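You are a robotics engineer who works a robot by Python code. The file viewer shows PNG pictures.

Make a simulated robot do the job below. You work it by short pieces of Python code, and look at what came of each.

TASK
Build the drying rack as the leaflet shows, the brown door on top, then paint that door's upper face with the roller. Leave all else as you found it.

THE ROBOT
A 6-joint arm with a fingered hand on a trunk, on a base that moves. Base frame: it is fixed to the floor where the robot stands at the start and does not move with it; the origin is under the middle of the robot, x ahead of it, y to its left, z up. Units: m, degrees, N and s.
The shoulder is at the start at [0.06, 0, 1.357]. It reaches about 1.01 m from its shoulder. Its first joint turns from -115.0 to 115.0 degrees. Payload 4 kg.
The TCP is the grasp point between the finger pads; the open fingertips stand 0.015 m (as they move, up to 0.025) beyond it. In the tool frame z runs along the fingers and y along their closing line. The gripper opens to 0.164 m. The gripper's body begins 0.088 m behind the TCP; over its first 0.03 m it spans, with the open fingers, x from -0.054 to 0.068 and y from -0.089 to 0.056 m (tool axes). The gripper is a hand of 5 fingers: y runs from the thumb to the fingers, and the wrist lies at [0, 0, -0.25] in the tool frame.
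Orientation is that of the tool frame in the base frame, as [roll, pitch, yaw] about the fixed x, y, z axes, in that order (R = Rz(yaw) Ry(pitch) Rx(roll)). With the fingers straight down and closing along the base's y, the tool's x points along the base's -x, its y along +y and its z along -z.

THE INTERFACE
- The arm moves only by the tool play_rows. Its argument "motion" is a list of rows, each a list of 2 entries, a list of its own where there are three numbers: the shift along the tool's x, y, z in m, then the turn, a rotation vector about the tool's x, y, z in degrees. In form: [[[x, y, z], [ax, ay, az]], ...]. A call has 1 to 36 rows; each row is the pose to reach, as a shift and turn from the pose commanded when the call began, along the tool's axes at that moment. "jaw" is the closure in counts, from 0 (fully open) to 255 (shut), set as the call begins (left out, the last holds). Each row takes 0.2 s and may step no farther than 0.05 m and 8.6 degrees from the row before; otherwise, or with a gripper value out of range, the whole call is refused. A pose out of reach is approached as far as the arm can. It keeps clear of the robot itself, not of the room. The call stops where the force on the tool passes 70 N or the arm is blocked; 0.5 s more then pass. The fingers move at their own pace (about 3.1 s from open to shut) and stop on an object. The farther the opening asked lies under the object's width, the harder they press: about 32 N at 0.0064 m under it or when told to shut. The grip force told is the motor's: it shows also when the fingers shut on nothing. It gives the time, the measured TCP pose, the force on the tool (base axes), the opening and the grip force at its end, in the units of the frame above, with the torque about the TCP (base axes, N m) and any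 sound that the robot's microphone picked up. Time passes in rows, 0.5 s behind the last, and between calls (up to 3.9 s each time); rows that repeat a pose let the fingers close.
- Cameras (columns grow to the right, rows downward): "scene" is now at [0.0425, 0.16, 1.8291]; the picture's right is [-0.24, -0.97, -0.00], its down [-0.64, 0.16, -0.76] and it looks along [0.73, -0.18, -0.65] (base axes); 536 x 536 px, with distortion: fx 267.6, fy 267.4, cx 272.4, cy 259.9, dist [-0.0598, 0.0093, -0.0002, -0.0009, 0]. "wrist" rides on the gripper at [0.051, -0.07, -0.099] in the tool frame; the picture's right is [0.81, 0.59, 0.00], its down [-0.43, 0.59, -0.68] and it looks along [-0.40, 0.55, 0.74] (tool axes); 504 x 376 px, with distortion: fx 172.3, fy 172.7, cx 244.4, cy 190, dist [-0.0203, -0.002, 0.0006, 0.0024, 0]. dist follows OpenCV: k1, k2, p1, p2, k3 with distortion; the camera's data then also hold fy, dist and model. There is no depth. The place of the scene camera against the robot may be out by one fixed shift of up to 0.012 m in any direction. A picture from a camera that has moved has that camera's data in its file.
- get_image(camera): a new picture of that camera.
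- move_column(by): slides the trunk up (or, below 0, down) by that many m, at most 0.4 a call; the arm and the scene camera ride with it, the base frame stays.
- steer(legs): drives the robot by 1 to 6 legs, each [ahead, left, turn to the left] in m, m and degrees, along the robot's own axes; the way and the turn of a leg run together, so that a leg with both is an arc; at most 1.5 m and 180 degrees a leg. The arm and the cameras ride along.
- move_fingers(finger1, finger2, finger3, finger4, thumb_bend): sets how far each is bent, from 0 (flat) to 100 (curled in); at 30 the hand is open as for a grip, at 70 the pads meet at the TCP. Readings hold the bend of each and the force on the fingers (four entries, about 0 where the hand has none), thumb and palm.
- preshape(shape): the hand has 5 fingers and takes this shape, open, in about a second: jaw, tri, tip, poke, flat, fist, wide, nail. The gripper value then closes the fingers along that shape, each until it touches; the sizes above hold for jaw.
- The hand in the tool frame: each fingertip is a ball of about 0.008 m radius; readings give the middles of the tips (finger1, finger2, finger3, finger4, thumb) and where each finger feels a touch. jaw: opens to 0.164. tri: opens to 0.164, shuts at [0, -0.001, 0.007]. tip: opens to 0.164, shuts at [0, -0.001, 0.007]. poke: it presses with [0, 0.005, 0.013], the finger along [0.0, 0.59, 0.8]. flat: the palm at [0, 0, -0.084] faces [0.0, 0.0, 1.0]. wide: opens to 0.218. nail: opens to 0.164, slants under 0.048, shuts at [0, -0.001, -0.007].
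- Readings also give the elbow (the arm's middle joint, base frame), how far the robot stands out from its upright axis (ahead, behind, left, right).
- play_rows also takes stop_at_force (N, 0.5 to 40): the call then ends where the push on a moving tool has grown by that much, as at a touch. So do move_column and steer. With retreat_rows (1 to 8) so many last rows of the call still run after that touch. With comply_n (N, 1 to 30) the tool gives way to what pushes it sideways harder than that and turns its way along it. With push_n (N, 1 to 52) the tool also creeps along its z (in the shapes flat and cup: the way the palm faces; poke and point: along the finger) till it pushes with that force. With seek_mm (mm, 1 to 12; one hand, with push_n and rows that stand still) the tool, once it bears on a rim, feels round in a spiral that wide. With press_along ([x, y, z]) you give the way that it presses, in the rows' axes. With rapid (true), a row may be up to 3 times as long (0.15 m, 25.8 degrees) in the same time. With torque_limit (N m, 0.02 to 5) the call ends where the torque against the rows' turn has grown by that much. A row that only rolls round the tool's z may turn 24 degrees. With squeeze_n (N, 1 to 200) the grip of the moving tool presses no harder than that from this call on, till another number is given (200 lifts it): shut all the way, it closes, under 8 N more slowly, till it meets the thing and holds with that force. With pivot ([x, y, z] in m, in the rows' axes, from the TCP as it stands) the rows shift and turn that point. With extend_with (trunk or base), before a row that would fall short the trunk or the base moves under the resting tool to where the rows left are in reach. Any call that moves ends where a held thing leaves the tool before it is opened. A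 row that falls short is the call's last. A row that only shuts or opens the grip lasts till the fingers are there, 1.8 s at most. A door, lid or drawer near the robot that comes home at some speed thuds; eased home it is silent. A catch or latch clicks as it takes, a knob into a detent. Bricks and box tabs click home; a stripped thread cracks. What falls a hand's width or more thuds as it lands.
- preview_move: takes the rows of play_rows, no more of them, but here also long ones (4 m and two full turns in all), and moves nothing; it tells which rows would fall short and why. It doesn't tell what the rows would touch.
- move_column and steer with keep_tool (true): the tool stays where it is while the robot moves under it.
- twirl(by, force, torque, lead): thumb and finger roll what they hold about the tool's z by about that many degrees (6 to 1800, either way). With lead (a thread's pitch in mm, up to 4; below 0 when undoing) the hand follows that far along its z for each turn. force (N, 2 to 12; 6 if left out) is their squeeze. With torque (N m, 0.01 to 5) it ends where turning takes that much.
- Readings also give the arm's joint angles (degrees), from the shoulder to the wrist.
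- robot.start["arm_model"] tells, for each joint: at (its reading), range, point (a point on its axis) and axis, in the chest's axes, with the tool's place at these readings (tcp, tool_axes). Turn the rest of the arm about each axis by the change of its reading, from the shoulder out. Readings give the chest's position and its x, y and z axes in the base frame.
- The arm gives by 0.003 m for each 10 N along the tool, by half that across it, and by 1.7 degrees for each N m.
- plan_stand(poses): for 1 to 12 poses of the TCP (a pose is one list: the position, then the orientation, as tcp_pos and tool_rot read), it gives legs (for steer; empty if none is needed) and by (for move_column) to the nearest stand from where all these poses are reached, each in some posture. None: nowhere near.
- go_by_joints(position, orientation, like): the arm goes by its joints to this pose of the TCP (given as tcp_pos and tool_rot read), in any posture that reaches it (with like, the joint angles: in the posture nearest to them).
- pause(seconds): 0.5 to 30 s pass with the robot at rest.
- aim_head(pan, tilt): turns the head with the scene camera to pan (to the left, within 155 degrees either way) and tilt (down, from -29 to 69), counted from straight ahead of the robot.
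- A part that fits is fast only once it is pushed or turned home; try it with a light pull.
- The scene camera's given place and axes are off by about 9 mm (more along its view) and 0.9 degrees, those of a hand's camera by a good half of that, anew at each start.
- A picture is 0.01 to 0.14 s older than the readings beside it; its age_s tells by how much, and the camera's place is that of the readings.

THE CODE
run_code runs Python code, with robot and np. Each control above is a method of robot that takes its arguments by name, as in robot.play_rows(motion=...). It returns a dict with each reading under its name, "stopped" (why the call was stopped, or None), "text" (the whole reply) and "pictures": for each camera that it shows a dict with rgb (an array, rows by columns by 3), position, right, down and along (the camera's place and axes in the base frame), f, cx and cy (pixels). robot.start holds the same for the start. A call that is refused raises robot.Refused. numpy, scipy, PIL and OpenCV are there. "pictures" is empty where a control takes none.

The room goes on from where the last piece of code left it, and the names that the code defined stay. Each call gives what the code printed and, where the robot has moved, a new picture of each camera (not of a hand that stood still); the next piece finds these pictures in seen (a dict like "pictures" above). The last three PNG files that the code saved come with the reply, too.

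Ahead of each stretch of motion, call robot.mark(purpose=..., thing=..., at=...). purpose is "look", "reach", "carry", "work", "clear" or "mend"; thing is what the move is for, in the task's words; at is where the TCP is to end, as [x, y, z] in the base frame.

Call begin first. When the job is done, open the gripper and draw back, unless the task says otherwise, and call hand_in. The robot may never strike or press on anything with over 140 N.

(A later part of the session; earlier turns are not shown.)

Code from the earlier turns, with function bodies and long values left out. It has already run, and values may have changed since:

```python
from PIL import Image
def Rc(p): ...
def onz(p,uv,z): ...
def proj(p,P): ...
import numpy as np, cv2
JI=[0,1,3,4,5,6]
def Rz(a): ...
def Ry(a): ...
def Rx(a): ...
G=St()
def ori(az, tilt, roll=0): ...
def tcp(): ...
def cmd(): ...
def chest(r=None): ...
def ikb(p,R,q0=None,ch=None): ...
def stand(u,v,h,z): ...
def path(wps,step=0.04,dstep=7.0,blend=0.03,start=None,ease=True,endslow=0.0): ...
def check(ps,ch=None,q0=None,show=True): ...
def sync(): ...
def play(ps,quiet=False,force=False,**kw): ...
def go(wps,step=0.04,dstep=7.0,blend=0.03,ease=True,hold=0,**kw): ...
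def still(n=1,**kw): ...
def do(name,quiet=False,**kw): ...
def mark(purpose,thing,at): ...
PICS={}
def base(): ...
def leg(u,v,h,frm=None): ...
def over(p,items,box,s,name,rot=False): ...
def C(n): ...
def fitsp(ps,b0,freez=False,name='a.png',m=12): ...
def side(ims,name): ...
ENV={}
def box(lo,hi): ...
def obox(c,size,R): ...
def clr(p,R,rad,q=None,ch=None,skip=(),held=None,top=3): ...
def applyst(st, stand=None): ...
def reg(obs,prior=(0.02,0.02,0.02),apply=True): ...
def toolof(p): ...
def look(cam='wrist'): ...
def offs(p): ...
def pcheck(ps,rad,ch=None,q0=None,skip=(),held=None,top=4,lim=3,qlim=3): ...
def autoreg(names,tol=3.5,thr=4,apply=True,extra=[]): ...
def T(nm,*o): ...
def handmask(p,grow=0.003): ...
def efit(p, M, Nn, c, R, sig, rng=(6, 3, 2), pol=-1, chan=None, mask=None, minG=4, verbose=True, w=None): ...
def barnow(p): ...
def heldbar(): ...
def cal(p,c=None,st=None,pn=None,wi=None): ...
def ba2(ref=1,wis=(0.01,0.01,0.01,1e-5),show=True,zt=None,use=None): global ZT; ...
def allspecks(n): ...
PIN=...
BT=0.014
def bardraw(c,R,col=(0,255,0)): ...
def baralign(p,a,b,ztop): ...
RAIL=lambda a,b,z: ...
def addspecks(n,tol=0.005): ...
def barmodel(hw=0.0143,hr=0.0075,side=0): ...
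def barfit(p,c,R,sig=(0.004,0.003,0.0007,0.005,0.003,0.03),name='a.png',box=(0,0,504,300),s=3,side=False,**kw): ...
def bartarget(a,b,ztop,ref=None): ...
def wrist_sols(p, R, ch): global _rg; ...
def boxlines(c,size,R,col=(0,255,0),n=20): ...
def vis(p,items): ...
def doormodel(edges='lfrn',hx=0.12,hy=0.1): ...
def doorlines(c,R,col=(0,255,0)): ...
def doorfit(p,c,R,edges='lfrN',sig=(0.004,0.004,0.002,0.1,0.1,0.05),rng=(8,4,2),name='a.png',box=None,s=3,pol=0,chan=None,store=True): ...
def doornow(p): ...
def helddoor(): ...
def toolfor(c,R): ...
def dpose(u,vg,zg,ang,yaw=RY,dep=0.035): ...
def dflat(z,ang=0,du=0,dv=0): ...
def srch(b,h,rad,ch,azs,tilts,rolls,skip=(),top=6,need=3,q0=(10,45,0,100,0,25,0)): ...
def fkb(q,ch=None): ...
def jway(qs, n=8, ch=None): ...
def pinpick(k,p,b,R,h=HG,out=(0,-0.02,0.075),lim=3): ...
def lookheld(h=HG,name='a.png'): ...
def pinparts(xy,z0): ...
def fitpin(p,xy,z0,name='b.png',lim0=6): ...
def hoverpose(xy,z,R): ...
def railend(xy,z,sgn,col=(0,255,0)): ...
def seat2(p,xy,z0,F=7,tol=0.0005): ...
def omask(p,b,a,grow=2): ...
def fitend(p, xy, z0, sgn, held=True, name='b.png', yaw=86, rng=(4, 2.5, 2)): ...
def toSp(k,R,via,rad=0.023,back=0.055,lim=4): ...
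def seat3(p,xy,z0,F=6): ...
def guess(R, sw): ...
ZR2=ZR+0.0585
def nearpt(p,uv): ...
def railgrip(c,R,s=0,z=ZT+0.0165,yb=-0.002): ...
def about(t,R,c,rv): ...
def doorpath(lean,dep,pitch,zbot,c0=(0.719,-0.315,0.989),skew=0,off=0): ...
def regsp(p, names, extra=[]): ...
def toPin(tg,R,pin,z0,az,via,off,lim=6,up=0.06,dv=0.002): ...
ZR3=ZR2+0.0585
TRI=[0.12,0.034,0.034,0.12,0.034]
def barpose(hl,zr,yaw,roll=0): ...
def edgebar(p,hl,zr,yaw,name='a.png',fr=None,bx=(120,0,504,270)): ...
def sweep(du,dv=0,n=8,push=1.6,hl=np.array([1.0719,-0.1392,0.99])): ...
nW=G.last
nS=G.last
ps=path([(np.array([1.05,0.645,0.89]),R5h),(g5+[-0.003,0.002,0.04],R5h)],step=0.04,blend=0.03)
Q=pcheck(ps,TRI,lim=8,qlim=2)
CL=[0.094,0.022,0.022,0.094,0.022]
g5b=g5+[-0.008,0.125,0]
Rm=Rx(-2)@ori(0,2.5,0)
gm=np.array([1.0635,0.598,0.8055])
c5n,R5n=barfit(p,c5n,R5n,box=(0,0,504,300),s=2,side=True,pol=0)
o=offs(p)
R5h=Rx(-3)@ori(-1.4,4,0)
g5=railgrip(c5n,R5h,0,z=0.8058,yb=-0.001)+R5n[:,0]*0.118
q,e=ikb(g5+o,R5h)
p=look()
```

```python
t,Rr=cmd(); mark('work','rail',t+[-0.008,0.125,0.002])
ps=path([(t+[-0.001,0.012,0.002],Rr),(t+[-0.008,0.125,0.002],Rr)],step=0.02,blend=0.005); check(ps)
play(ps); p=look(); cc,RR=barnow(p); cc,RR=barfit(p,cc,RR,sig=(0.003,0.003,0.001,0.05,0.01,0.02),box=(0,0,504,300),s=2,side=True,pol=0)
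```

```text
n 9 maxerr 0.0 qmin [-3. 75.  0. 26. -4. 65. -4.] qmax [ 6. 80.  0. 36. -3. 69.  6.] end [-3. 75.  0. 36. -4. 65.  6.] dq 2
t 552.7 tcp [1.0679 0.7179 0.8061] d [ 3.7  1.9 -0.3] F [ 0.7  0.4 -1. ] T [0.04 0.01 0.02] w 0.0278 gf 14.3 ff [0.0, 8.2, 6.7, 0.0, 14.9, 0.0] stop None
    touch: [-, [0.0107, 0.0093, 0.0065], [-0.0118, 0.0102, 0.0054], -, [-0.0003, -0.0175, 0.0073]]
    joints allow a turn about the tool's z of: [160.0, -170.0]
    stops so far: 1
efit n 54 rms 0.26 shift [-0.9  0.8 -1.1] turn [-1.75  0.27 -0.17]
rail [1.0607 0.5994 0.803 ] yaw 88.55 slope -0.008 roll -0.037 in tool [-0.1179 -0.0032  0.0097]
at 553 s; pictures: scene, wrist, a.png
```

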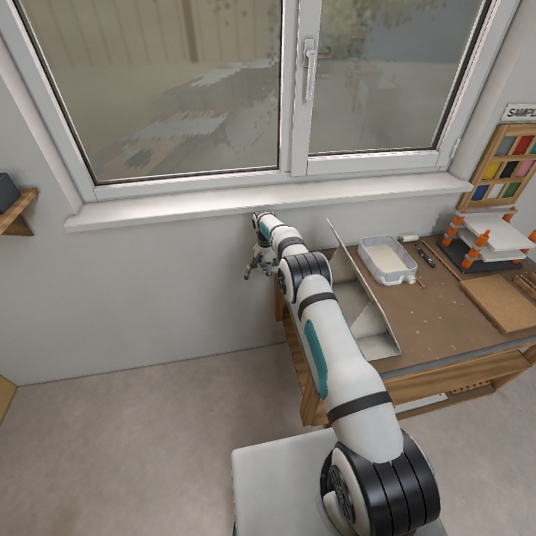

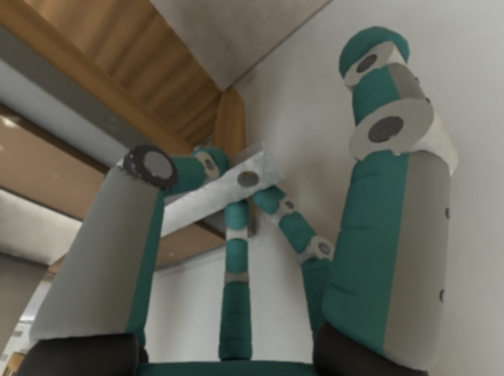

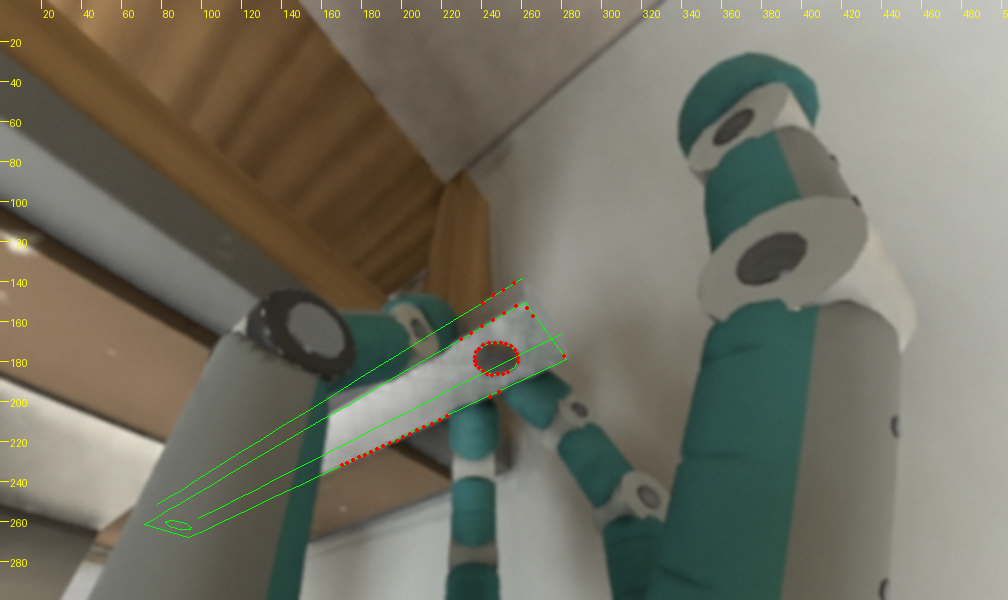

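```python
o=offs(p); Rm=Rx(-2)@ori(-1.4,1.5,0); cm=cc.copy()
gm=railgrip(cm,Rm,0,z=0.8050,yb=-0.001); t,Rr=cmd(); print(o,gm)
o=np.array([0.0,-0.001,-0.001])
ps=path([(t+[0,-0.02,0.005],Rr),(gm+o+[0,0.02,0.005],Rm),(gm+o,Rm)],step=0.022,blend=0.008); Q,E=check(ps); print(clr(gm,Rm,CL,Q[-1],skip=('b5',),top=5))
mark('reach','rail',gm); still(3,jaw=186,quiet=True); play(ps)
p=look(); cc,RR=barfit(p,cm,Rz(88.55),sig=(0.003,0.003,0.001,0.01,0.01,0.02),box=(0,0,504,300),s=2,side=True,pol=0)
```

```text
[-0.0021 -0.0015 -0.0006] [1.0617 0.5994 0.805 ]
n 8 maxerr 0.0 qmin [-2. 74.  0. 25. -4. 65. -5.] qmax [ 7. 81.  0. 37. -2. 72.  5.] end [ 7. 81.  0. 25. -2. 72. -5.] dq 3
[(0.8, 'table', 'tip4'), (2.8, 'foot', 'tip3'), (9.8, 'table2', 'tip4'), (12.8, 'sill', 'wrist'), (37.7, 'leaflet', 'wrist')]
t 556.6 tcp [1.0632 0.6002 0.8048] d [1.5 1.8 0.8] F [1.3 0.7 1.8] T [0.03 0.02 0.01] w 0.0444 gf 0.1 ff [0.0, 0.1, 0.0, 0.1, 1.5, 0.0] stop None
    touch: [-, -, -, -, [0.005, -0.031, 0.0144]]
    joints allow a turn about the tool's z of: [170.0, -160.0]
    stops so far: 1
efit n 117 rms 0.45 shift [ 8.8  0.6 -1.3] turn [-0.3   0.28  0.17]
rail [1.0604 0.6083 0.8017] yaw 88.72 slope -0.005 roll -0.005 in tool [ 0.0091 -0.003   0.0039]
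at 557 s; pictures: scene, wrist, a.png
```

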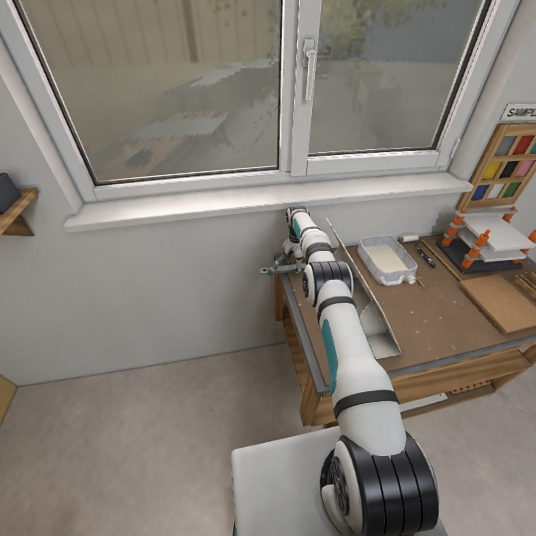

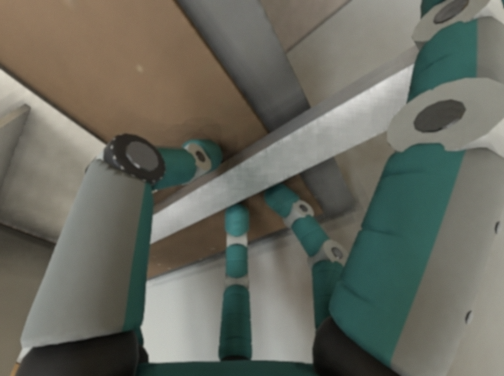

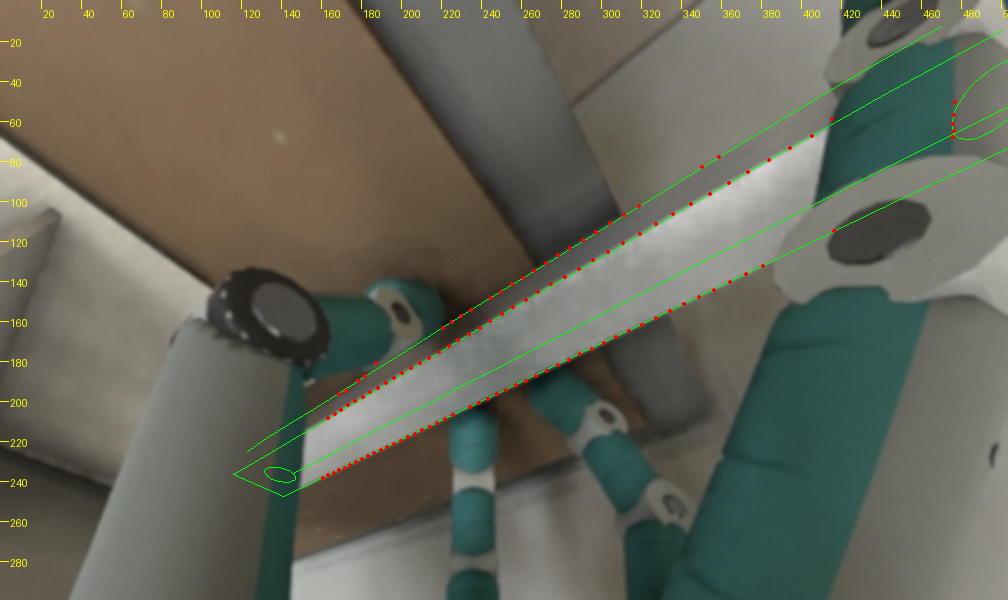

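```python
still(4,jaw=255,squeeze_n=25); ENV.pop('b5')
t,Rr=cmd(); cN=np.r_[(PIN['NL']+PIN['NR'])/2,ZR3+0.004]; mark('carry','rail',cN)
play(path([(t+[-0.003,0.012,0.028],Rr)],step=0.012))
p=look(); tp,Rt=toolof(p); cc,RR=barfit(p,tp+Rt@[0,-0.0015,0.0035],Rz(88.6)@Ry(1),sig=(0.003,0.003,0.001,0.05,0.02,0.02),box=(0,0,504,300),s=2,side=True,pol=0); print(G.barR.round(3))
```

```text
t 558.7 tcp [1.0631 0.6003 0.8037] d [ 1.4  2.  -0.3] F [ 0.2 -0.5  0.1] T [-0.01  0.04  0.02] w 0.0287 gf 25.0 ff [0.1, 12.0, 13.2, 0.0, 26.3, 0.1] stop None
    mean force: [-0.59, 0.11, 1.35]
    touch: [-, [0.0076, 0.0116, 0.0056], [-0.0088, 0.0119, 0.0057], -, [-0.0003, -0.0175, 0.0062]]
    joints allow a turn about the tool's z of: [170.0, -160.0]
    stops so far: 1
t 560.0 tcp [1.0606 0.6123 0.8332] d [1.9 1.9 1.2] F [-0.2  0.  -1. ] T [0.   0.02 0.  ] w 0.0284 gf 25.7 ff [0.0, 13.4, 14.2, 0.0, 27.8, 0.0] stop None
    touch: [-, [0.0094, 0.0107, 0.0062], [-0.0091, 0.0111, 0.0064], -, [0.0, -0.017, 0.0056]]
    joints allow a turn about the tool's z of: [170.0, -160.0]
    stops so far: 1
efit n 86 rms 0.37 shift [0.8 1.  0.7] turn [-2.18 -0.07 -0.21]
rail [1.0591 0.6115 0.8292] yaw 88.39 slope -0.016 roll -0.038 in tool [ 0.0008 -0.0025  0.0028]
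[[ 1.     0.005 -0.019]
 [ 0.005 -1.    -0.008]
 [-0.019  0.008 -1.   ]]
at 560 s; pictures: scene, wrist, a.png
```

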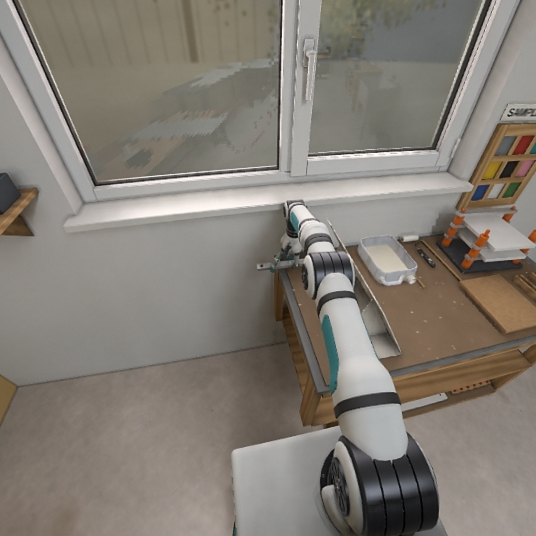

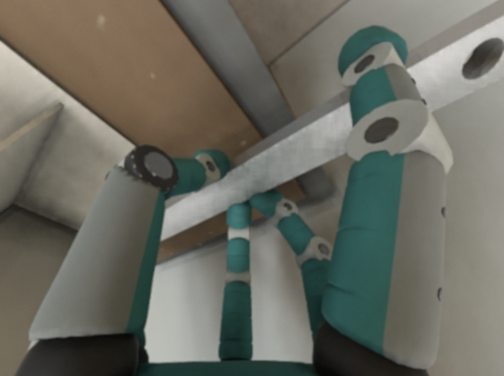

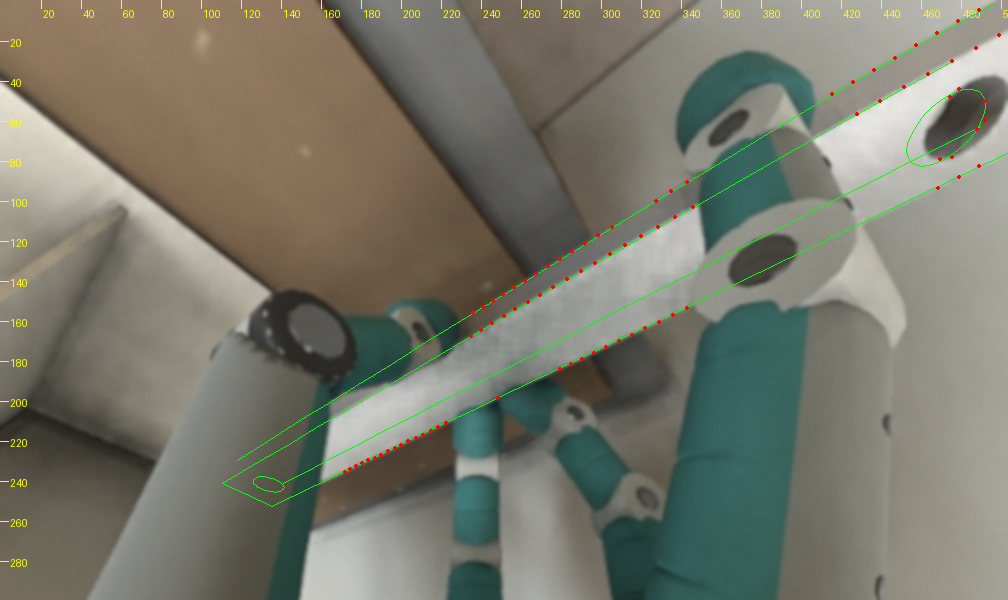

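```python
cc,RR=barfit(p,cc+RR[:,0]*0.005,RR,sig=(0.003,0.003,0.001,0.05,0.02,0.02),box=(0,0,504,300),s=2,side=True,pol=0); print(G.barR.round(3))
t,Rr=cmd(); thN,RhN=bartarget('NL','NR',ZR3+0.04)
ps=path([(np.array([1.054,0.70,0.855]),Rr),(np.array([0.98,0.725,0.98]),RhN),(np.array([0.915,0.71,1.12]),RhN)],step=0.035,blend=0.025)
pcheck(ps,CL,held=heldbar(),lim=6,qlim=2)
play(ps,quiet=True); assert G.r['grip_force']>15 and G.r['grip_width']>0.02
do('steer',legs=[leg(0.22,-0.26,0)]); sync(); print(base(),chest()[0],tcp()); G.stand=17
pS=look('scene'); nS=G.last; ob=autoreg([nS],apply=False); p=look(); nW=G.last
cc,RR=barnow(p); cc,RR=barfit(p,cc,RR,sig=(0.003,0.003,0.001,0.05,0.02,0.02),box=(0,0,504,300),s=2,side=True,pol=0,name='b.png')
```

```text
efit n 96 rms 0.39 shift [-2.1  0.1  0.2] turn [-0.09 -0.32  0.17]
rail [1.0591 0.6144 0.8294] yaw 88.58 slope -0.011 roll -0.040 in tool [ 0.0036 -0.0026  0.0025]
[[ 1.     0.002 -0.024]
 [ 0.002 -1.    -0.01 ]
 [-0.025  0.01  -1.   ]]
n 14 maxerr 0.0 qmin [-3. 29.  0. 34. -2. 69. -3.] qmax [ 5. 74.  0. 71. -1. 81.  8.] end [-2. 29.  0. 71. -1. 81.  6.] dq 6
  clear [(16.3, 'sill', 'wrist', 0), (28.5, 'foot', 'held', 0), (30.3, 'table', 'tip4', 0), (39.0, 'table2', 'held', 0)]
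Traceback (most recent call last):
  File "code230", line 4, in <module>
    pcheck(ps,CL,held=heldbar(),lim=6,qlim=2)
    ~~~~~~^^^^^^^^^^^^^^^^^^^^^^^^^^^^^^^^^^^
  File "code44", line 10, in pcheck
    assert o[0][0]>=lim and E.max()<2 and min(qmargin(q) for q in Q)>=qlim,'path not clear'
           ^^^^^^^^^^^^^^^^^^^^^^^^^^^^^^^^^^^^^^^^^^^^^^^^^^^^^^^^^^^^^^^
AssertionError: path not clear
at 560 s; pictures: a.png
```

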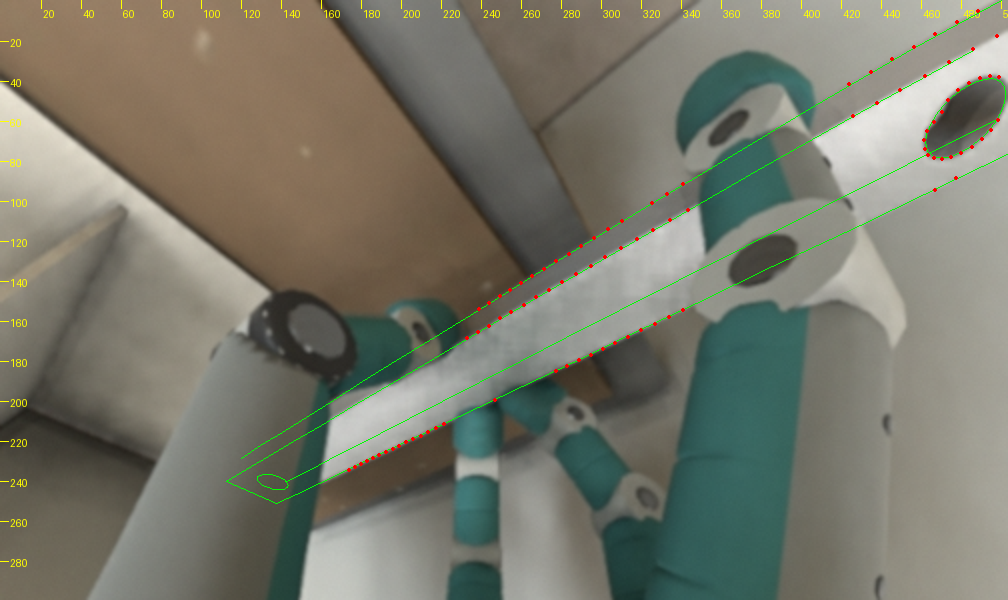

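```python
Rc_=ori(-4,4,0)
ps=path([(np.array([1.054,0.70,0.855]),Rr),(np.array([0.975,0.725,0.98]),Rc_),(np.array([0.885,0.71,1.115]),Rc_)],step=0.035,blend=0.025)
pcheck(ps,CL,held=heldbar(),lim=6,qlim=2)
print(ikb(thN,RhN,[0,30,0,80,0,60,0],stand(0.225,-0.26,0,1.113)))
play(ps,quiet=True); assert G.r['grip_force']>15 and G.r['grip_width']>0.02
do('steer',legs=[leg(0.235,-0.25,0)]); sync(); print(base(),chest()[0],tcp()); G.stand=17
pS=look('scene'); nS=G.last; ob=autoreg([nS],apply=False); p=look(); nW=G.last
cc,RR=barnow(p); cc,RR=barfit(p,cc,RR,sig=(0.003,0.003,0.001,0.05,0.02,0.02),box=(0,0,504,300),s=2,side=True,pol=0,name='b.png')
```

```text
n 14 maxerr 0.0 qmin [-3. 20.  0. 34. -2. 63. -3.] qmax [ 5. 74.  0. 84. -0. 71.  7.] end [-2. 20.  0. 84. -0. 71.  6.] dq 9
  clear [(16.4, 'sill', 'wrist', 0), (28.5, 'foot', 'held', 0), (30.3, 'table', 'tip4', 0), (39.1, 'table2', 'held', 0)]
(array([-0.1654, 36.487 ,  0.    , 73.2069, -1.4163, 71.054 ,  4.5207]), np.float64(7.397408740949211e-06))
t 568.1 tcp [ 0.8768 -0.245   1.1165] d [ 1.2 -2.1  1.1] F [-0.2 -0.2 -1.3] T [ 0.01 -0.02 -0.02] w 0.0274 gf 24.6 ff [0.1, 14.9, 13.7, 0.0, 28.5, 0.1] stop None
    bend: [27.0, 65.0, 65.0, 27.0, 63.0]
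    fingertips: [[0.0888, -0.0294, 0.005], [0.0115, 0.0147, 0.0062], [-0.0119, 0.0153, 0.0058], [-0.0894, -0.0295, 0.0046], [0.0007, -0.0221, 0.0066]]
    touch: [-, [0.0119, 0.0108, 0.0059], [-0.0118, 0.0115, 0.0064], -, [0.0005, -0.0168, 0.0062]]
    joint angles: [-1.6, 20.6, 0.0, 84.0, -0.3, 71.6, 5.6]
    robot x, y, heading: [0.2581, -0.213, 6.3]
    chest position: [0.2609, -0.2116, 1.1139]
    stops so far: 1
[ 0.235  -0.2552 -0.7585] [ 0.2379 -0.2541  1.1139] [ 0.8768 -0.245   1.1165]
['t1', 't2', 't3', 't4', 't5', 't6', 't10', 'ta5', 'tb1', 'tr2']
stand [-2.   -4.91  0.37] res [[0.2, -0.2], [-0.0, -0.0], [-0.3, 0.1], [-0.1, 0.1], [-0.0, -0.1], [-0.0, 0.2], [0.0, 0.1], [-2.8, -1.8], [0.4, -0.1], [0.6, 0.0]]
efit n 105 rms 0.37 shift [-0.6 -0.2 -1.7] turn [ 0.53 -0.1   0.39]
rail [ 0.8757 -0.2437  1.1111] yaw 85.88 slope 0.025 roll -0.065 in tool [ 0.0031 -0.0023  0.0042]
at 568 s; pictures: scene, wrist, b.png
```

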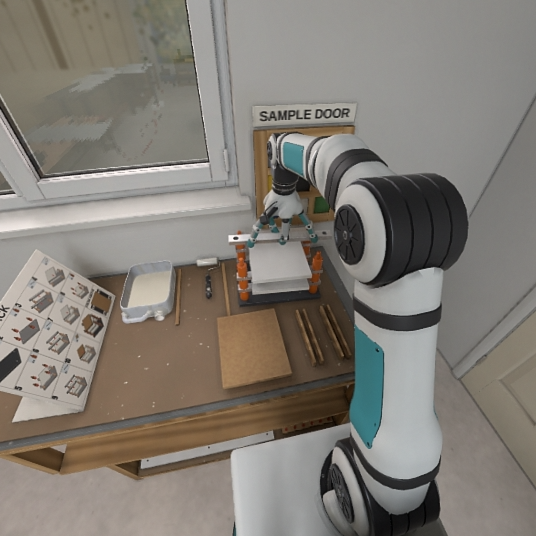

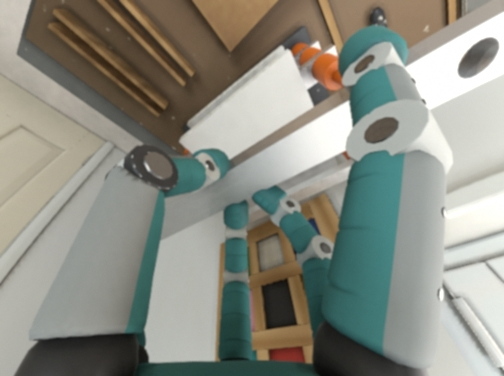

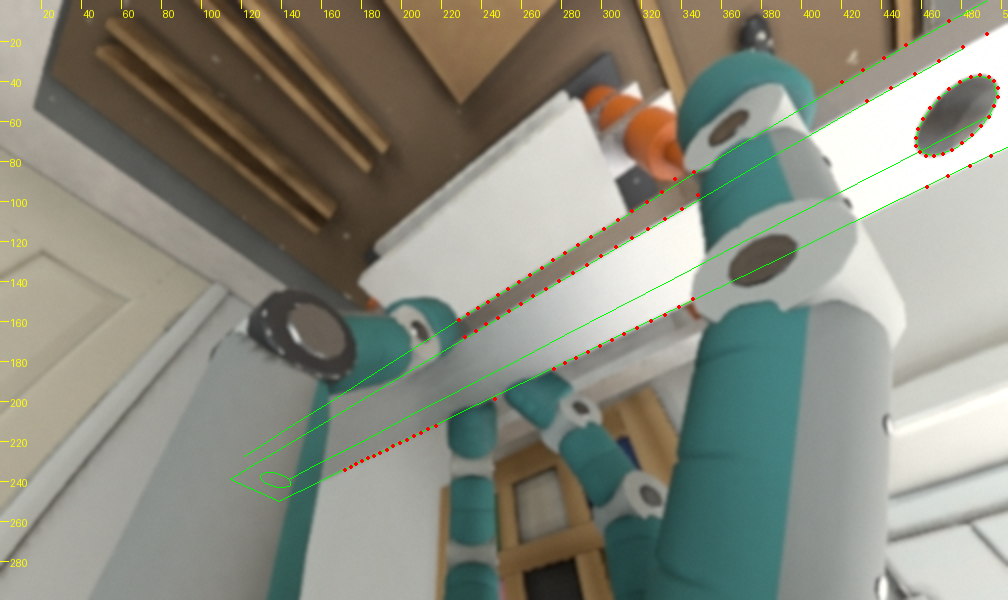

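```python
reg(ob)
th,Rh=bartarget('NL','NR',ZR3+0.0385); th,Rh=about(th,Rh,th,[0,0,0.6])
ps=path([(th+[-0.008,0.003,0.025],Rh),(th,Rh)],step=0.035,blend=0.02)
pcheck(ps,CL,held=heldbar(),lim=5,qlim=2)
play(ps); p=look(); nW=G.last; pS=look('scene'); nS=G.last
cc,RR=barnow(p); cc,RR=barfit(p,cc,RR,sig=(0.003,0.003,0.001,0.05,0.02,0.02),box=(0,0,504,300),s=2,side=True,pol=0)
print(cc+RR[:,0]*0.13,cc-RR[:,0]*0.13)
bNL=fitsp([p],np.r_[PIN['NL'],ZR2],name='b.png',m=8)
over(pS,vis(pS,bardraw(cc,RR)),(225,225,345,305),9,'c.png')
```

```text
stand [-2.   -4.91  0.37] res [[0.2, -0.2], [-0.0, -0.0], [-0.3, 0.1], [-0.1, 0.1], [-0.0, -0.1], [-0.0, 0.2], [0.0, 0.1], [-2.8, -1.8], [0.4, -0.1], [0.6, 0.0]]
n 5 maxerr 0.0 qmin [-2. 22.  0. 77. -2. 69.  5.] qmax [-1. 34.  0. 83. -0. 72.  5.] end [-1. 34.  0. 77. -2. 69.  5.] dq 5
  clear [(11.1, 'NL3', 'held', 4), (11.3, 'NR3', 'held', 4), (69.5, 'NL2', 'held', 4), (69.5, 'NR2', 'held', 4)]
t 570.2 tcp [ 0.9156 -0.2628  1.0253] d [0.9 0.2 0. ] F [ 0.4 -0.  -0.4] T [-0.   -0.01  0.03] w 0.0274 gf 24.9 ff [0.0, 14.9, 13.7, 0.0, 28.5, 0.0] stop None
    touch: [-, [0.0118, 0.0101, 0.0053], [-0.0123, 0.011, 0.0058], -, [-0.0004, -0.0168, 0.0062]]
    joints allow a turn about the tool's z of: [160.0, -170.0]
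    stops so far: 1
efit n 101 rms 0.27 shift [ 0.3 -0.3 -0.5] turn [ 0.05 -0.16 -0.02]
rail [ 0.9142 -0.2613  1.0197] yaw 86.61 slope 0.003 roll 0.004 in tool [ 0.0034 -0.0021  0.0046]
[ 0.9219 -0.1315  1.0201] [ 0.9065 -0.391   1.0194]
spacer [ 0.9227 -0.1299  0.924 ] rms 0.39 n 123
at 570 s; pictures: scene, wrist, a.png, b.png, c.png
```

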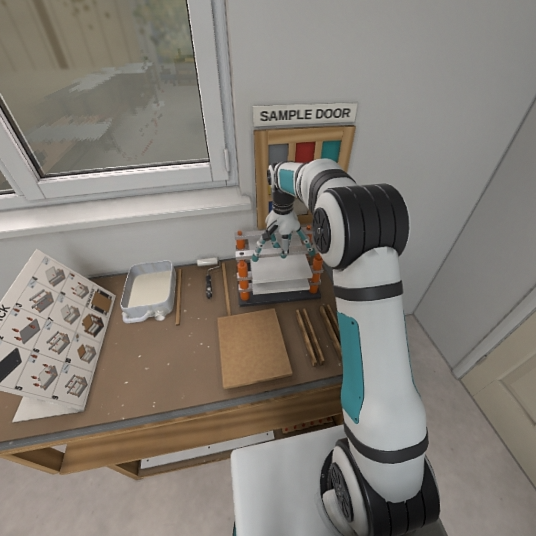

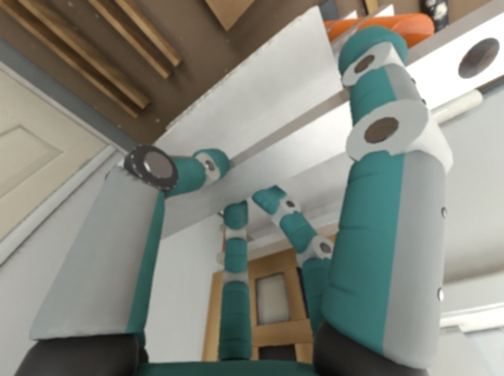

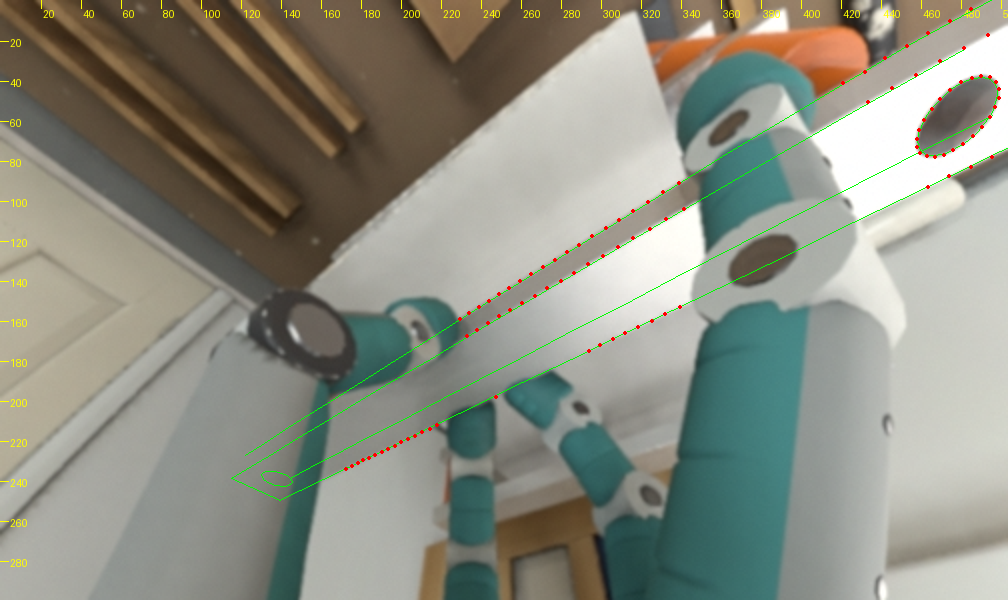

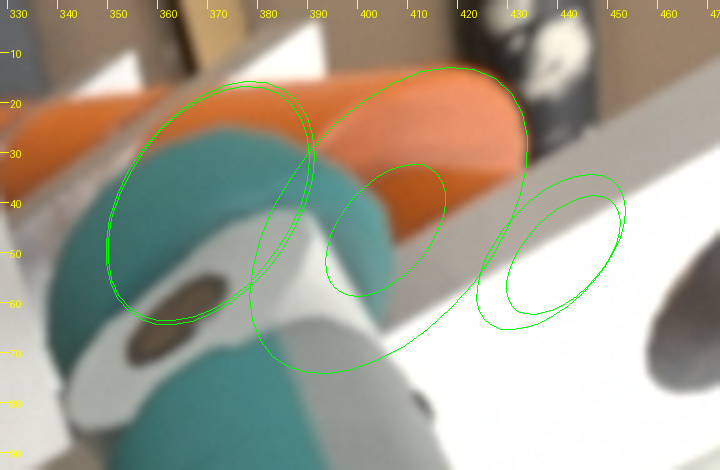

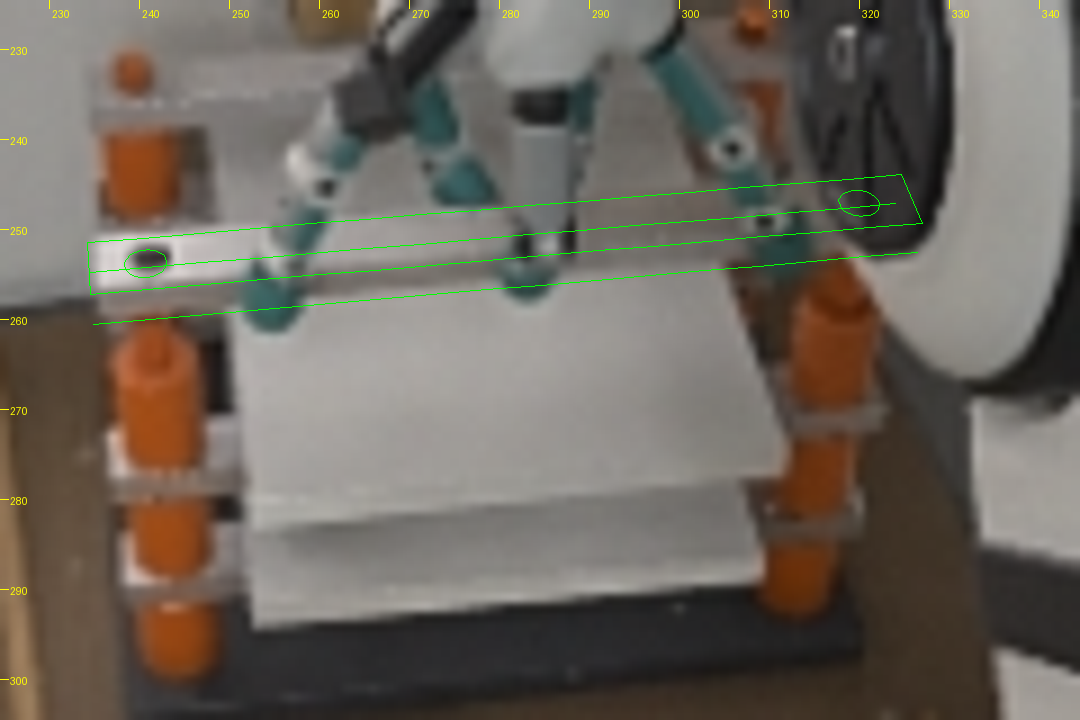

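```python
t,Rr=cmd(); lh=cc+RR[:,0]*0.13+offs(p)
t1,R1=about(t,Rr,lh,[0,0,0.3]); t1=t1+[0.0004,0.0004,0]; t1,R1=about(t1,R1,t1,[-0.4,0,0])
dz=cc[2]-ZR3
mark('work','rail',t1-[0,0,dz])
go([(t1-[0,0,0.004],R1)],step=0.004,quiet=True)
r=go([(t1-[0,0,dz+0.004],R1)],step=0.003,ease=False,stop_at_force=4.0)
p=look(); print('over seat',toolof(p)[0][2]-G.barc[2]-ZR3)
```

```text
t 574.5 tcp [ 0.9169 -0.263   0.9889] d [ 1.1 -0.5  4.8] F [0.2 0.5 0.5] T [ 0.01 -0.02 -0.04] w 0.0275 gf 24.9 ff [0.0, 15.8, 13.8, 0.0, 29.6, 0.1] stop stopped in row 13: the force on the tool changed by as much as was asked; the commanded pose now lies on the row's line, as far along as the tool got
    touch: [-, [0.0115, 0.0108, 0.006], [-0.0134, 0.0113, 0.0063], -, [0.0, -0.0168, 0.0057]]
    joints allow a turn about the tool's z of: [160.0, -170.0]
    stops so far: 1
    stopped in row 13: the force on the tool changed by as much as was asked; the commanded pose now lies on the row's line, as far along as the tool got
over seat 0.0017097178474264618
at 574 s; pictures: scene, wrist
```

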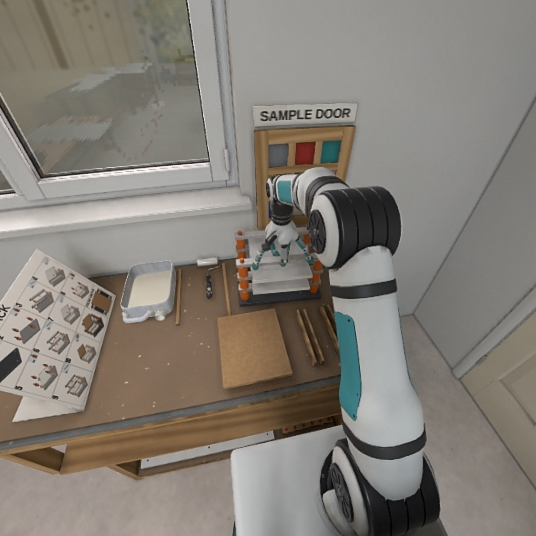

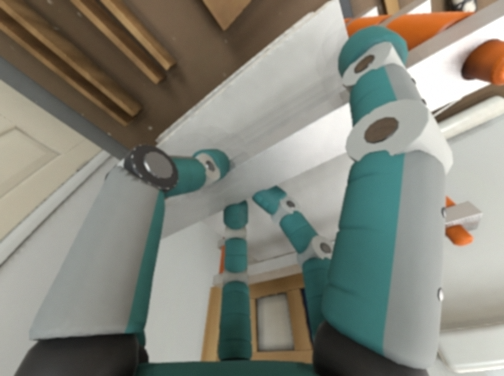

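```python
import re,ast
ENV['railN3']=obox(np.r_[(PIN['NL']+PIN['NR'])/2,ZR3-BT/2],[0.3,0.028,BT],Rz(86))
D={}
for t_ in G.log:
    try:
        d={l.split(':')[0]:l.split(':',1)[1].strip() for l in t_.split('\n') if ':' in l}
        bd=ast.literal_eval(d['bend']); tp_=ast.literal_eval(d['fingertips']); ff=ast.literal_eval(d['finger forces'])
        for i in range(5):
            if ff[i]<0.5: D.setdefault((d['shape'],bd[i]),[]).append((np.hypot(*tp_[i][:2]),tp_[i][2],i))
    except Exception as e: pass
for k in sorted(D,key=lambda k:k[1]):
    a=np.array(D[k]); print(k,len(a),a[:,:2].mean(0).round(4),sorted(set(a[:,2].astype(int))))
print(G.r['text'])
```

```text
('tri', 0.0) 71 [ 0.1182 -0.0105] [np.int64(0), np.int64(3)]
('tri', 4.0) 1 [ 0.1165 -0.0088] [np.int64(0)]
('tri', 5.0) 7 [ 0.115 -0.008] [np.int64(0), np.int64(3)]
('fingers', 5.0) 3 [ 0.1155 -0.0079] [np.int64(3)]
('tri', 7.0) 1 [ 0.1157 -0.0083] [np.int64(0)]
('tri', 8.0) 2 [ 0.1148 -0.0081] [np.int64(0), np.int64(3)]
('tri', 9.0) 1 [ 0.1145 -0.0076] [np.int64(0)]
('tri', 10.0) 1 [ 0.1126 -0.0064] [np.int64(0)]
('tri', 11.0) 4 [ 0.1122 -0.0057] [np.int64(0), np.int64(3)]
('fingers', 11.0) 3 [ 0.113  -0.0056] [np.int64(0)]
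('tri', 12.0) 1 [ 0.1118 -0.0042] [np.int64(0)]
('tri', 14.0) 1 [ 0.1096 -0.004 ] [np.int64(3)]
('tri', 15.0) 1 [ 0.1079 -0.0031] [np.int64(0)]
('tri', 16.0) 3 [ 0.1064 -0.001 ] [np.int64(0), np.int64(3)]
('tri', 17.0) 3 [0.1047 0.0001] [np.int64(0), np.int64(3)]
('tri', 18.0) 2 [0.1026 0.0006] [np.int64(0), np.int64(3)]
('tri', 19.0) 4 [0.1032 0.0004] [np.int64(0), np.int64(3)]
('tri', 20.0) 5 [0.0999 0.0032] [np.int64(3)]
('tri', 22.0) 1 [0.0995 0.0022] [np.int64(0)]
('tri', 24.0) 2 [0.0977 0.004 ] [np.int64(0), np.int64(3)]
('tri', 25.0) 8 [0.0964 0.0042] [np.int64(0), np.int64(3)]
('tri', 27.0) 53 [0.0938 0.0054] [np.int64(0), np.int64(3)]
('tri', 28.0) 1 [0.0935 0.0042] [np.int64(3)]
('jaw', 29.0) 3 [0.0915 0.006 ] [np.int64(0), np.int64(3)]
('tri', 29.0) 1 [0.0903 0.0068] [np.int64(4)]
('jaw', 30.0) 28 [0.0897 0.0069] [np.int64(0), np.int64(1), np.int64(2), np.int64(3), np.int64(4)]
('tri', 30.0) 14 [0.0901 0.007 ] [np.int64(1), np.int64(2), np.int64(4)]
('tri', 31.0) 4 [0.0881 0.0069] [np.int64(1), np.int64(2)]
('jaw', 31.0) 3 [0.0892 0.0073] [np.int64(1), np.int64(4)]
('tri', 32.0) 2 [0.0895 0.0071] [np.int64(4)]
('jaw', 32.0) 1 [0.0889 0.007 ] [np.int64(4)]
('jaw', 37.0) 1 [0.0746 0.0074] [np.int64(2)]
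('jaw', 38.0) 1 [0.0742 0.0069] [np.int64(1)]
('tri', 44.0) 1 [0.0599 0.0068] [np.int64(4)]
('fingers', 46.0) 2 [0.0579 0.0055] [np.int64(4)]
('jaw', 47.0) 6 [0.0545 0.0061] [np.int64(1), np.int64(2), np.int64(4)]
('tri', 47.0) 2 [0.0548 0.0062] [np.int64(1), np.int64(2)]
('jaw', 48.0) 12 [0.0533 0.0068] [np.int64(0), np.int64(1), np.int64(2), np.int64(3), np.int64(4)]
('jaw', 50.0) 3 [0.0477 0.0064] [np.int64(4)]
('jaw', 51.0) 12 [0.0474 0.0062] [np.int64(0), np.int64(1), np.int64(2), np.int64(3)]
('jaw', 52.0) 5 [0.0444 0.0071] [np.int64(0), np.int64(1), np.int64(2), np.int64(3), np.int64(4)]
('jaw', 53.0) 5 [0.0421 0.0061] [np.int64(2), np.int64(3), np.int64(4)]
('jaw', 54.0) 5 [0.0418 0.0068] [np.int64(0), np.int64(1), np.int64(3)]
('jaw', 55.0) 21 [0.039  0.0065] [np.int64(0), np.int64(1), np.int64(2), np.int64(3), np.int64(4)]
('jaw', 56.0) 5 [0.0374 0.0065] [np.int64(0), np.int64(1)]
('jaw', 57.0) 25 [0.035  0.0066] [np.int64(0), np.int64(1), np.int64(2), np.int64(3), np.int64(4)]
('jaw', 58.0) 9 [0.0337 0.0067] [np.int64(0), np.int64(1), np.int64(2), np.int64(3), np.int64(4)]
('tri', 58.0) 9 [0.031  0.0066] [np.int64(1), np.int64(4)]
('tri', 59.0) 77 [0.0305 0.0065] [np.int64(1), np.int64(2), np.int64(4)]
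('jaw', 59.0) 1 [0.0299 0.0062] [np.int64(3)]
('tri', 60.0) 9 [0.0298 0.0061] [np.int64(1), np.int64(2)]
('jaw', 61.0) 1 [0.0249 0.0066] [np.int64(3)]
('fingers', 61.0) 3 [0.0262 0.0069] [np.int64(1), np.int64(2)]
('jaw', 62.0) 110 [0.0243 0.0066] [np.int64(0), np.int64(1), np.int64(2), np.int64(3), np.int64(4)]
('jaw', 63.0) 90 [0.023  0.0063] [np.int64(0), np.int64(1), np.int64(2), np.int64(3), np.int64(4)]
('jaw', 64.0) 1 [0.0193 0.0069] [np.int64(1)]
('jaw', 65.0) 1 [0.0184 0.0064] [np.int64(1)]
('jaw', 67.0) 11 [0.0117 0.0081] [np.int64(0), np.int64(1)]
('tri', 68.0) 2 [0.0092 0.0042] [np.int64(1), np.int64(4)]
('jaw', 68.0) 8 [0.0103 0.0079] [np.int64(0), np.int64(3)]
('tri', 69.0) 1 [0.013  0.0085] [np.int64(4)]
('jaw', 69.0) 5 [0.0084 0.0083] [np.int64(0), np.int64(1)]
('jaw', 70.0) 11 [0.0043 0.0073] [np.int64(0), np.int64(4)]
('tri', 70.0) 2 [0.008  0.0062] [np.int64(1), np.int64(2)]
('tri', 71.0) 1 [0.0071 0.0043] [np.int64(2)]
('jaw', 71.0) 4 [0.0037 0.0079] [np.int64(0)]
('tri', 72.0) 1 [0.0072 0.0041] [np.int64(1)]
t: 574.5
tcp_pos: [0.9356, -0.1325, 0.9889]
tool_rot: [-179.7, 2.0, 93.1]
force: [0.1, 0.5, 0.5]
ft_torque: [0.01, -0.02, -0.04]
grip_width: 0.0275
grip_force: 24.9
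shape: tri
bend: [27.0, 65.0, 65.0, 27.0, 63.0]
finger forces: [0.0, 15.8, 13.8, 0.0, 29.6, 0.1]
fingertips: [[0.0888, -0.0294, 0.005], [0.0115, 0.0147, 0.0062], [-0.0119, 0.0153, 0.0058], [-0.0894, -0.0295, 0.0046], [-0.0002, -0.0208, 0.0048]]
touch: [-, [0.0115, 0.0108, 0.006], [-0.0134, 0.0113, 0.0063], -, [0.0, -0.0168, 0.0057]]
joint angles: [-0.9, 35.6, 0.0, 79.8, -2.0, 64.9, 5.1]
elbow: [0.5556, -0.1725, 1.3789]
joints allow a turn about the tool's z of: [160.0, -170.0]
trunk travel left (down, up): [-0.642, 0.348]
robot x, y, heading: [0.2581, -0.2126, 6.4]
stands out: [0.738, 0.331, 0.309, 0.308]
chest position: [0.262, -0.2099, 1.1138]
chest axes: [[0.9937, 0.1124, -0.0019], [-0.1124, 0.9937, -0.001], [0.0017, 0.0012, 1.0]]
head pan, tilt: [-12.0, 41.9]
stops so far: 1
stopped in row 13: the force on the tool changed by as much as was asked; the commanded pose now lies on the row's line, as far along as the tool got
at 574 s; pictures: none, as the robot has not moved
```

```python
ob_=ENV['brown']; print(ob_)
cb=np.array([0.717,-0.127,0.80]); res=[]
for n in PICS:
    try: q=C(n)
    except Exception: continue
    d=cb-q['position']; z=d@Rc(q)
    if z[2]<0.3*np.hypot(z[0],z[1]): continue
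    uv=proj(q,cb)[0]; h,w=q['rgb'].shape[:2]
    if not(-20<uv[0]<w+20 and -20<uv[1]<h+20): continue
    el=np.degrees(np.arcsin(-d[2]/np.linalg.norm(d))); res.append((round(el),n,round(float(np.linalg.norm(d)),2),uv.round(0).tolist(),q['position'].round(2).tolist()))
for r_ in sorted(res)[:25]: print(r_)
```

```text
('b', array([ 0.7165, -0.1265,  0.8085]), array([0.1195, 0.1005, 0.0165]), array([[1., 0., 0.],
       [0., 1., 0.],
       [0., 0., 1.]]))
(6, 'W170', 0.8, [325.0, 313.0], [0.9, 0.65, 0.89])
(8, 'W171', 0.8, [322.0, 303.0], [0.9, 0.65, 0.92])
(8, 'W22', 0.78, [-13.0, 268.0], [0.54, 0.63, 0.91])
(10, 'W169', 0.81, [320.0, 300.0], [0.9, 0.65, 0.94])
(10, 'W67', 0.68, [247.0, 360.0], [1.01, -0.72, 0.92])
(11, 'W119', 0.46, [386.0, 304.0], [0.73, -0.58, 0.88])
(11, 'W120', 0.46, [387.0, 306.0], [0.72, -0.58, 0.89])
(12, 'W115', 0.45, [383.0, 296.0], [0.72, -0.56, 0.9])
(12, 'W21', 0.79, [6.0, 246.0], [0.55, 0.63, 0.97])
(12, 'W66', 0.58, [298.0, 332.0], [1.09, -0.55, 0.92])
(13, 'W116', 0.43, [382.0, 294.0], [0.73, -0.54, 0.9])
(13, 'W118', 0.43, [382.0, 292.0], [0.73, -0.54, 0.89])
(14, 'W65', 0.58, [295.0, 321.0], [1.09, -0.55, 0.95])
(16, 'W129', 0.34, [220.0, 292.0], [0.94, 0.11, 0.89])
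(18, 'W182', 0.95, [-10.0, 205.0], [0.87, 0.76, 1.1])
(19, 'W113', 0.47, [368.0, 266.0], [0.73, -0.57, 0.95])
(23, 'W90', 0.4, [64.0, 21.0], [0.93, -0.42, 0.96])
(24, 'W100', 0.4, [304.0, 161.0], [0.72, -0.49, 0.96])
(25, 'W105', 0.41, [271.0, 193.0], [0.6, -0.48, 0.98])
(25, 'W92', 0.4, [344.0, 151.0], [0.76, -0.48, 0.97])
(26, 'W109', 0.43, [269.0, 205.0], [0.53, -0.46, 0.99])
(26, 'W128', 0.32, [206.0, 252.0], [0.93, 0.06, 0.94])
(28, 'W0', 0.55, [205.0, 248.0], [0.31, -0.39, 1.06])
(28, 'W167', 0.94, [300.0, 231.0], [0.9, 0.69, 1.24])
(29, 'W163', 0.91, [60.0, 192.0], [0.84, 0.65, 1.25])
at 574 s; pictures: none, as the robot has not moved
```

```python
def doorview(n,s=6,m=12,draw=True,gain=1.0):
    q=C(n); L=boxlines(np.array([0.717,-0.127,0.8158]),[0.238,0.2,0.0145],np.eye(3),(0,255,0))
    P=np.array([[u,v,z] for u in(0.598,0.836) for v in(-0.227,-0.027) for z in(0.789,0.823)]); uv=proj(q,P); h,w=q['rgb'].shape[:2]
    bx=(int(max(0,uv[:,0].min()-m)),int(max(0,uv[:,1].min()-m)),int(min(w,uv[:,0].max()+m)),int(min(h,uv[:,1].max()+m)))
    q=dict(q); q['rgb']=np.clip(q['rgb'].astype(np.float32)*gain,0,255).astype(np.uint8)
    return over(q,vis(q,L) if draw else [],bx,s,None)
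side([doorview(n,4,draw=False,gain=1.5) for n in ('W119','W115','W113')],'a.png')
side([doorview(n,4,draw=False,gain=1.5) for n in ('W129','W128')],'b.png')
side([doorview(n,4,draw=False,gain=1.5) for n in ('W100','W105','W0')],'c.png')
```

```text
at 574 s; pictures: b.png, c.png
```

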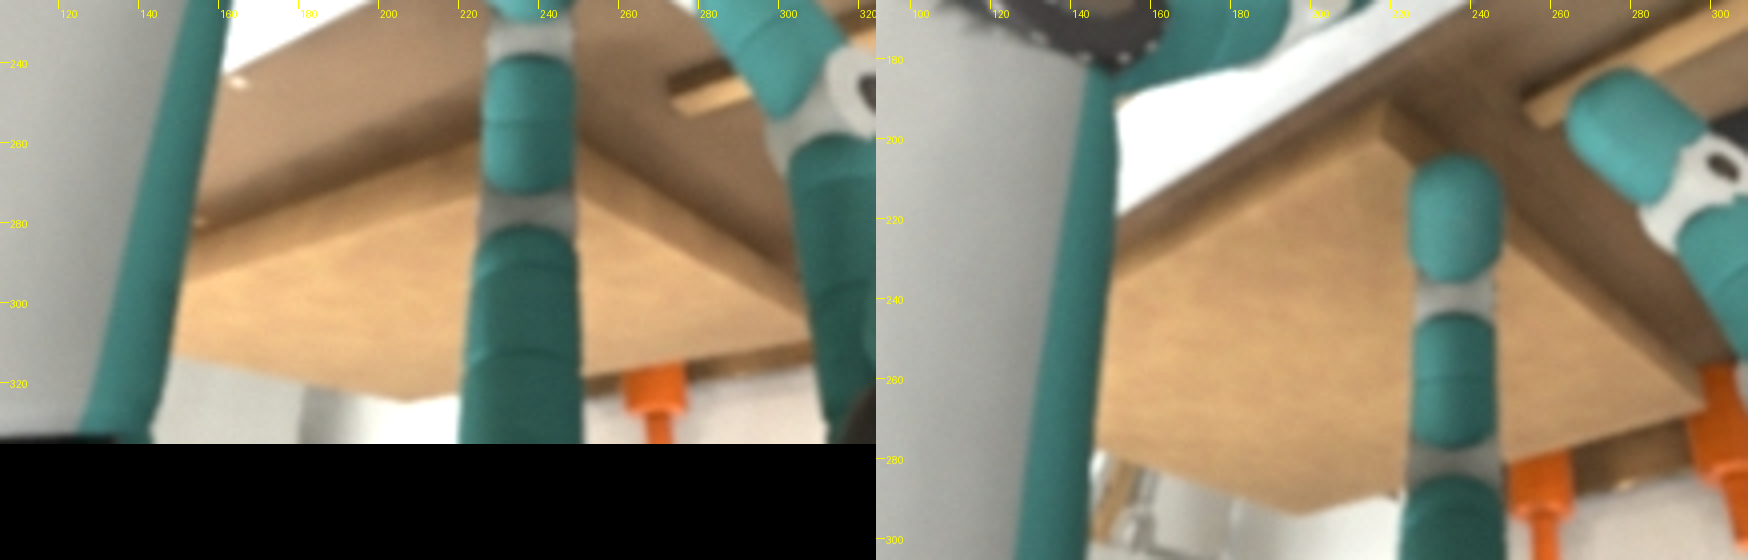

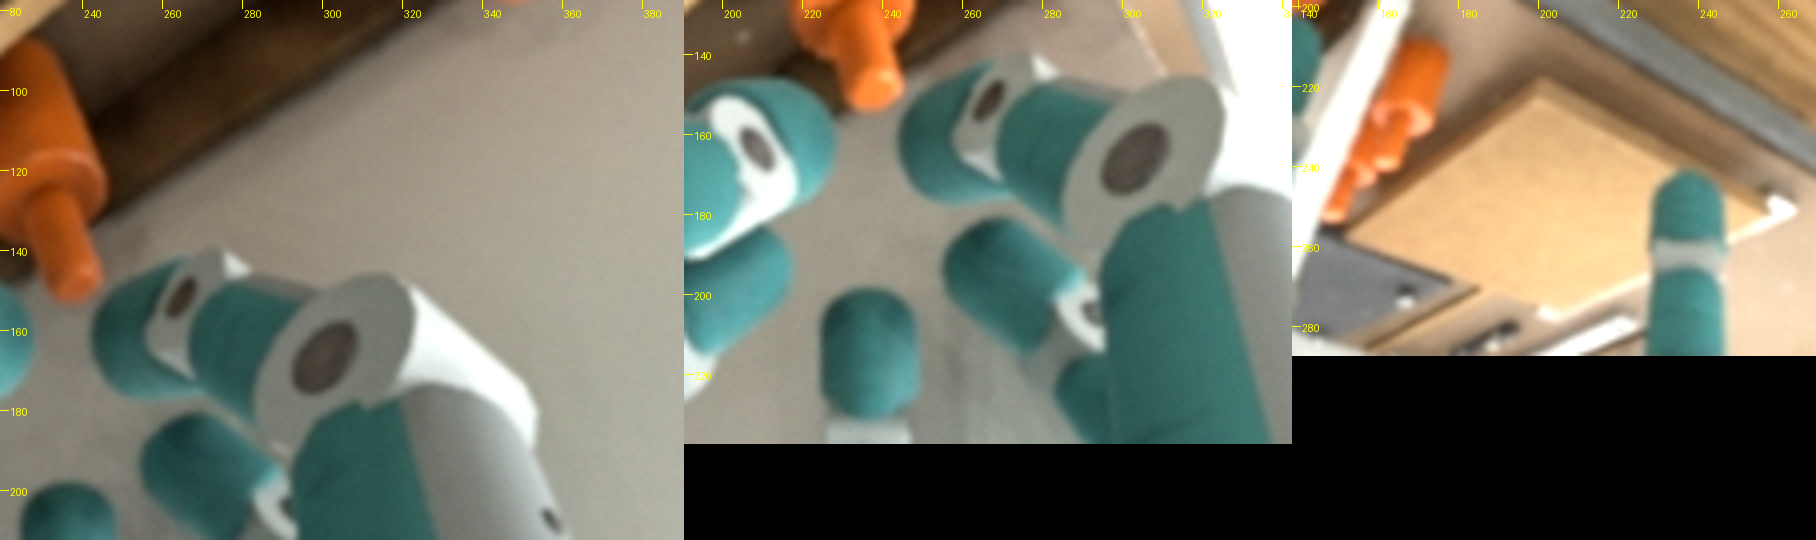

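```python
def grid(ims,name,W=1500):
    x=y=0;H=0;pos=[]
    for i in ims:
        if x+i.width>W: x=0;y+=H;H=0
        pos.append((x,y)); x+=i.width; H=max(H,i.height)
    o=Image.new('RGB',(W,y+H))
    for i,q in zip(ims,pos): o.paste(i,q)
    o.save(name)
grid([doorview(n,3,draw=False,gain=1.6) for n in ('W119','W115','W113','W67','W66','W65')],'a.png')
grid([doorview(n,7,draw=False,gain=1.6) for n in ('W21','W22','W182')],'b.png')
grid([doorview('W129',7,draw=True,gain=1.8)],'c.png')
```

```text
at 574 s; pictures: a.png, b.png, c.png
```

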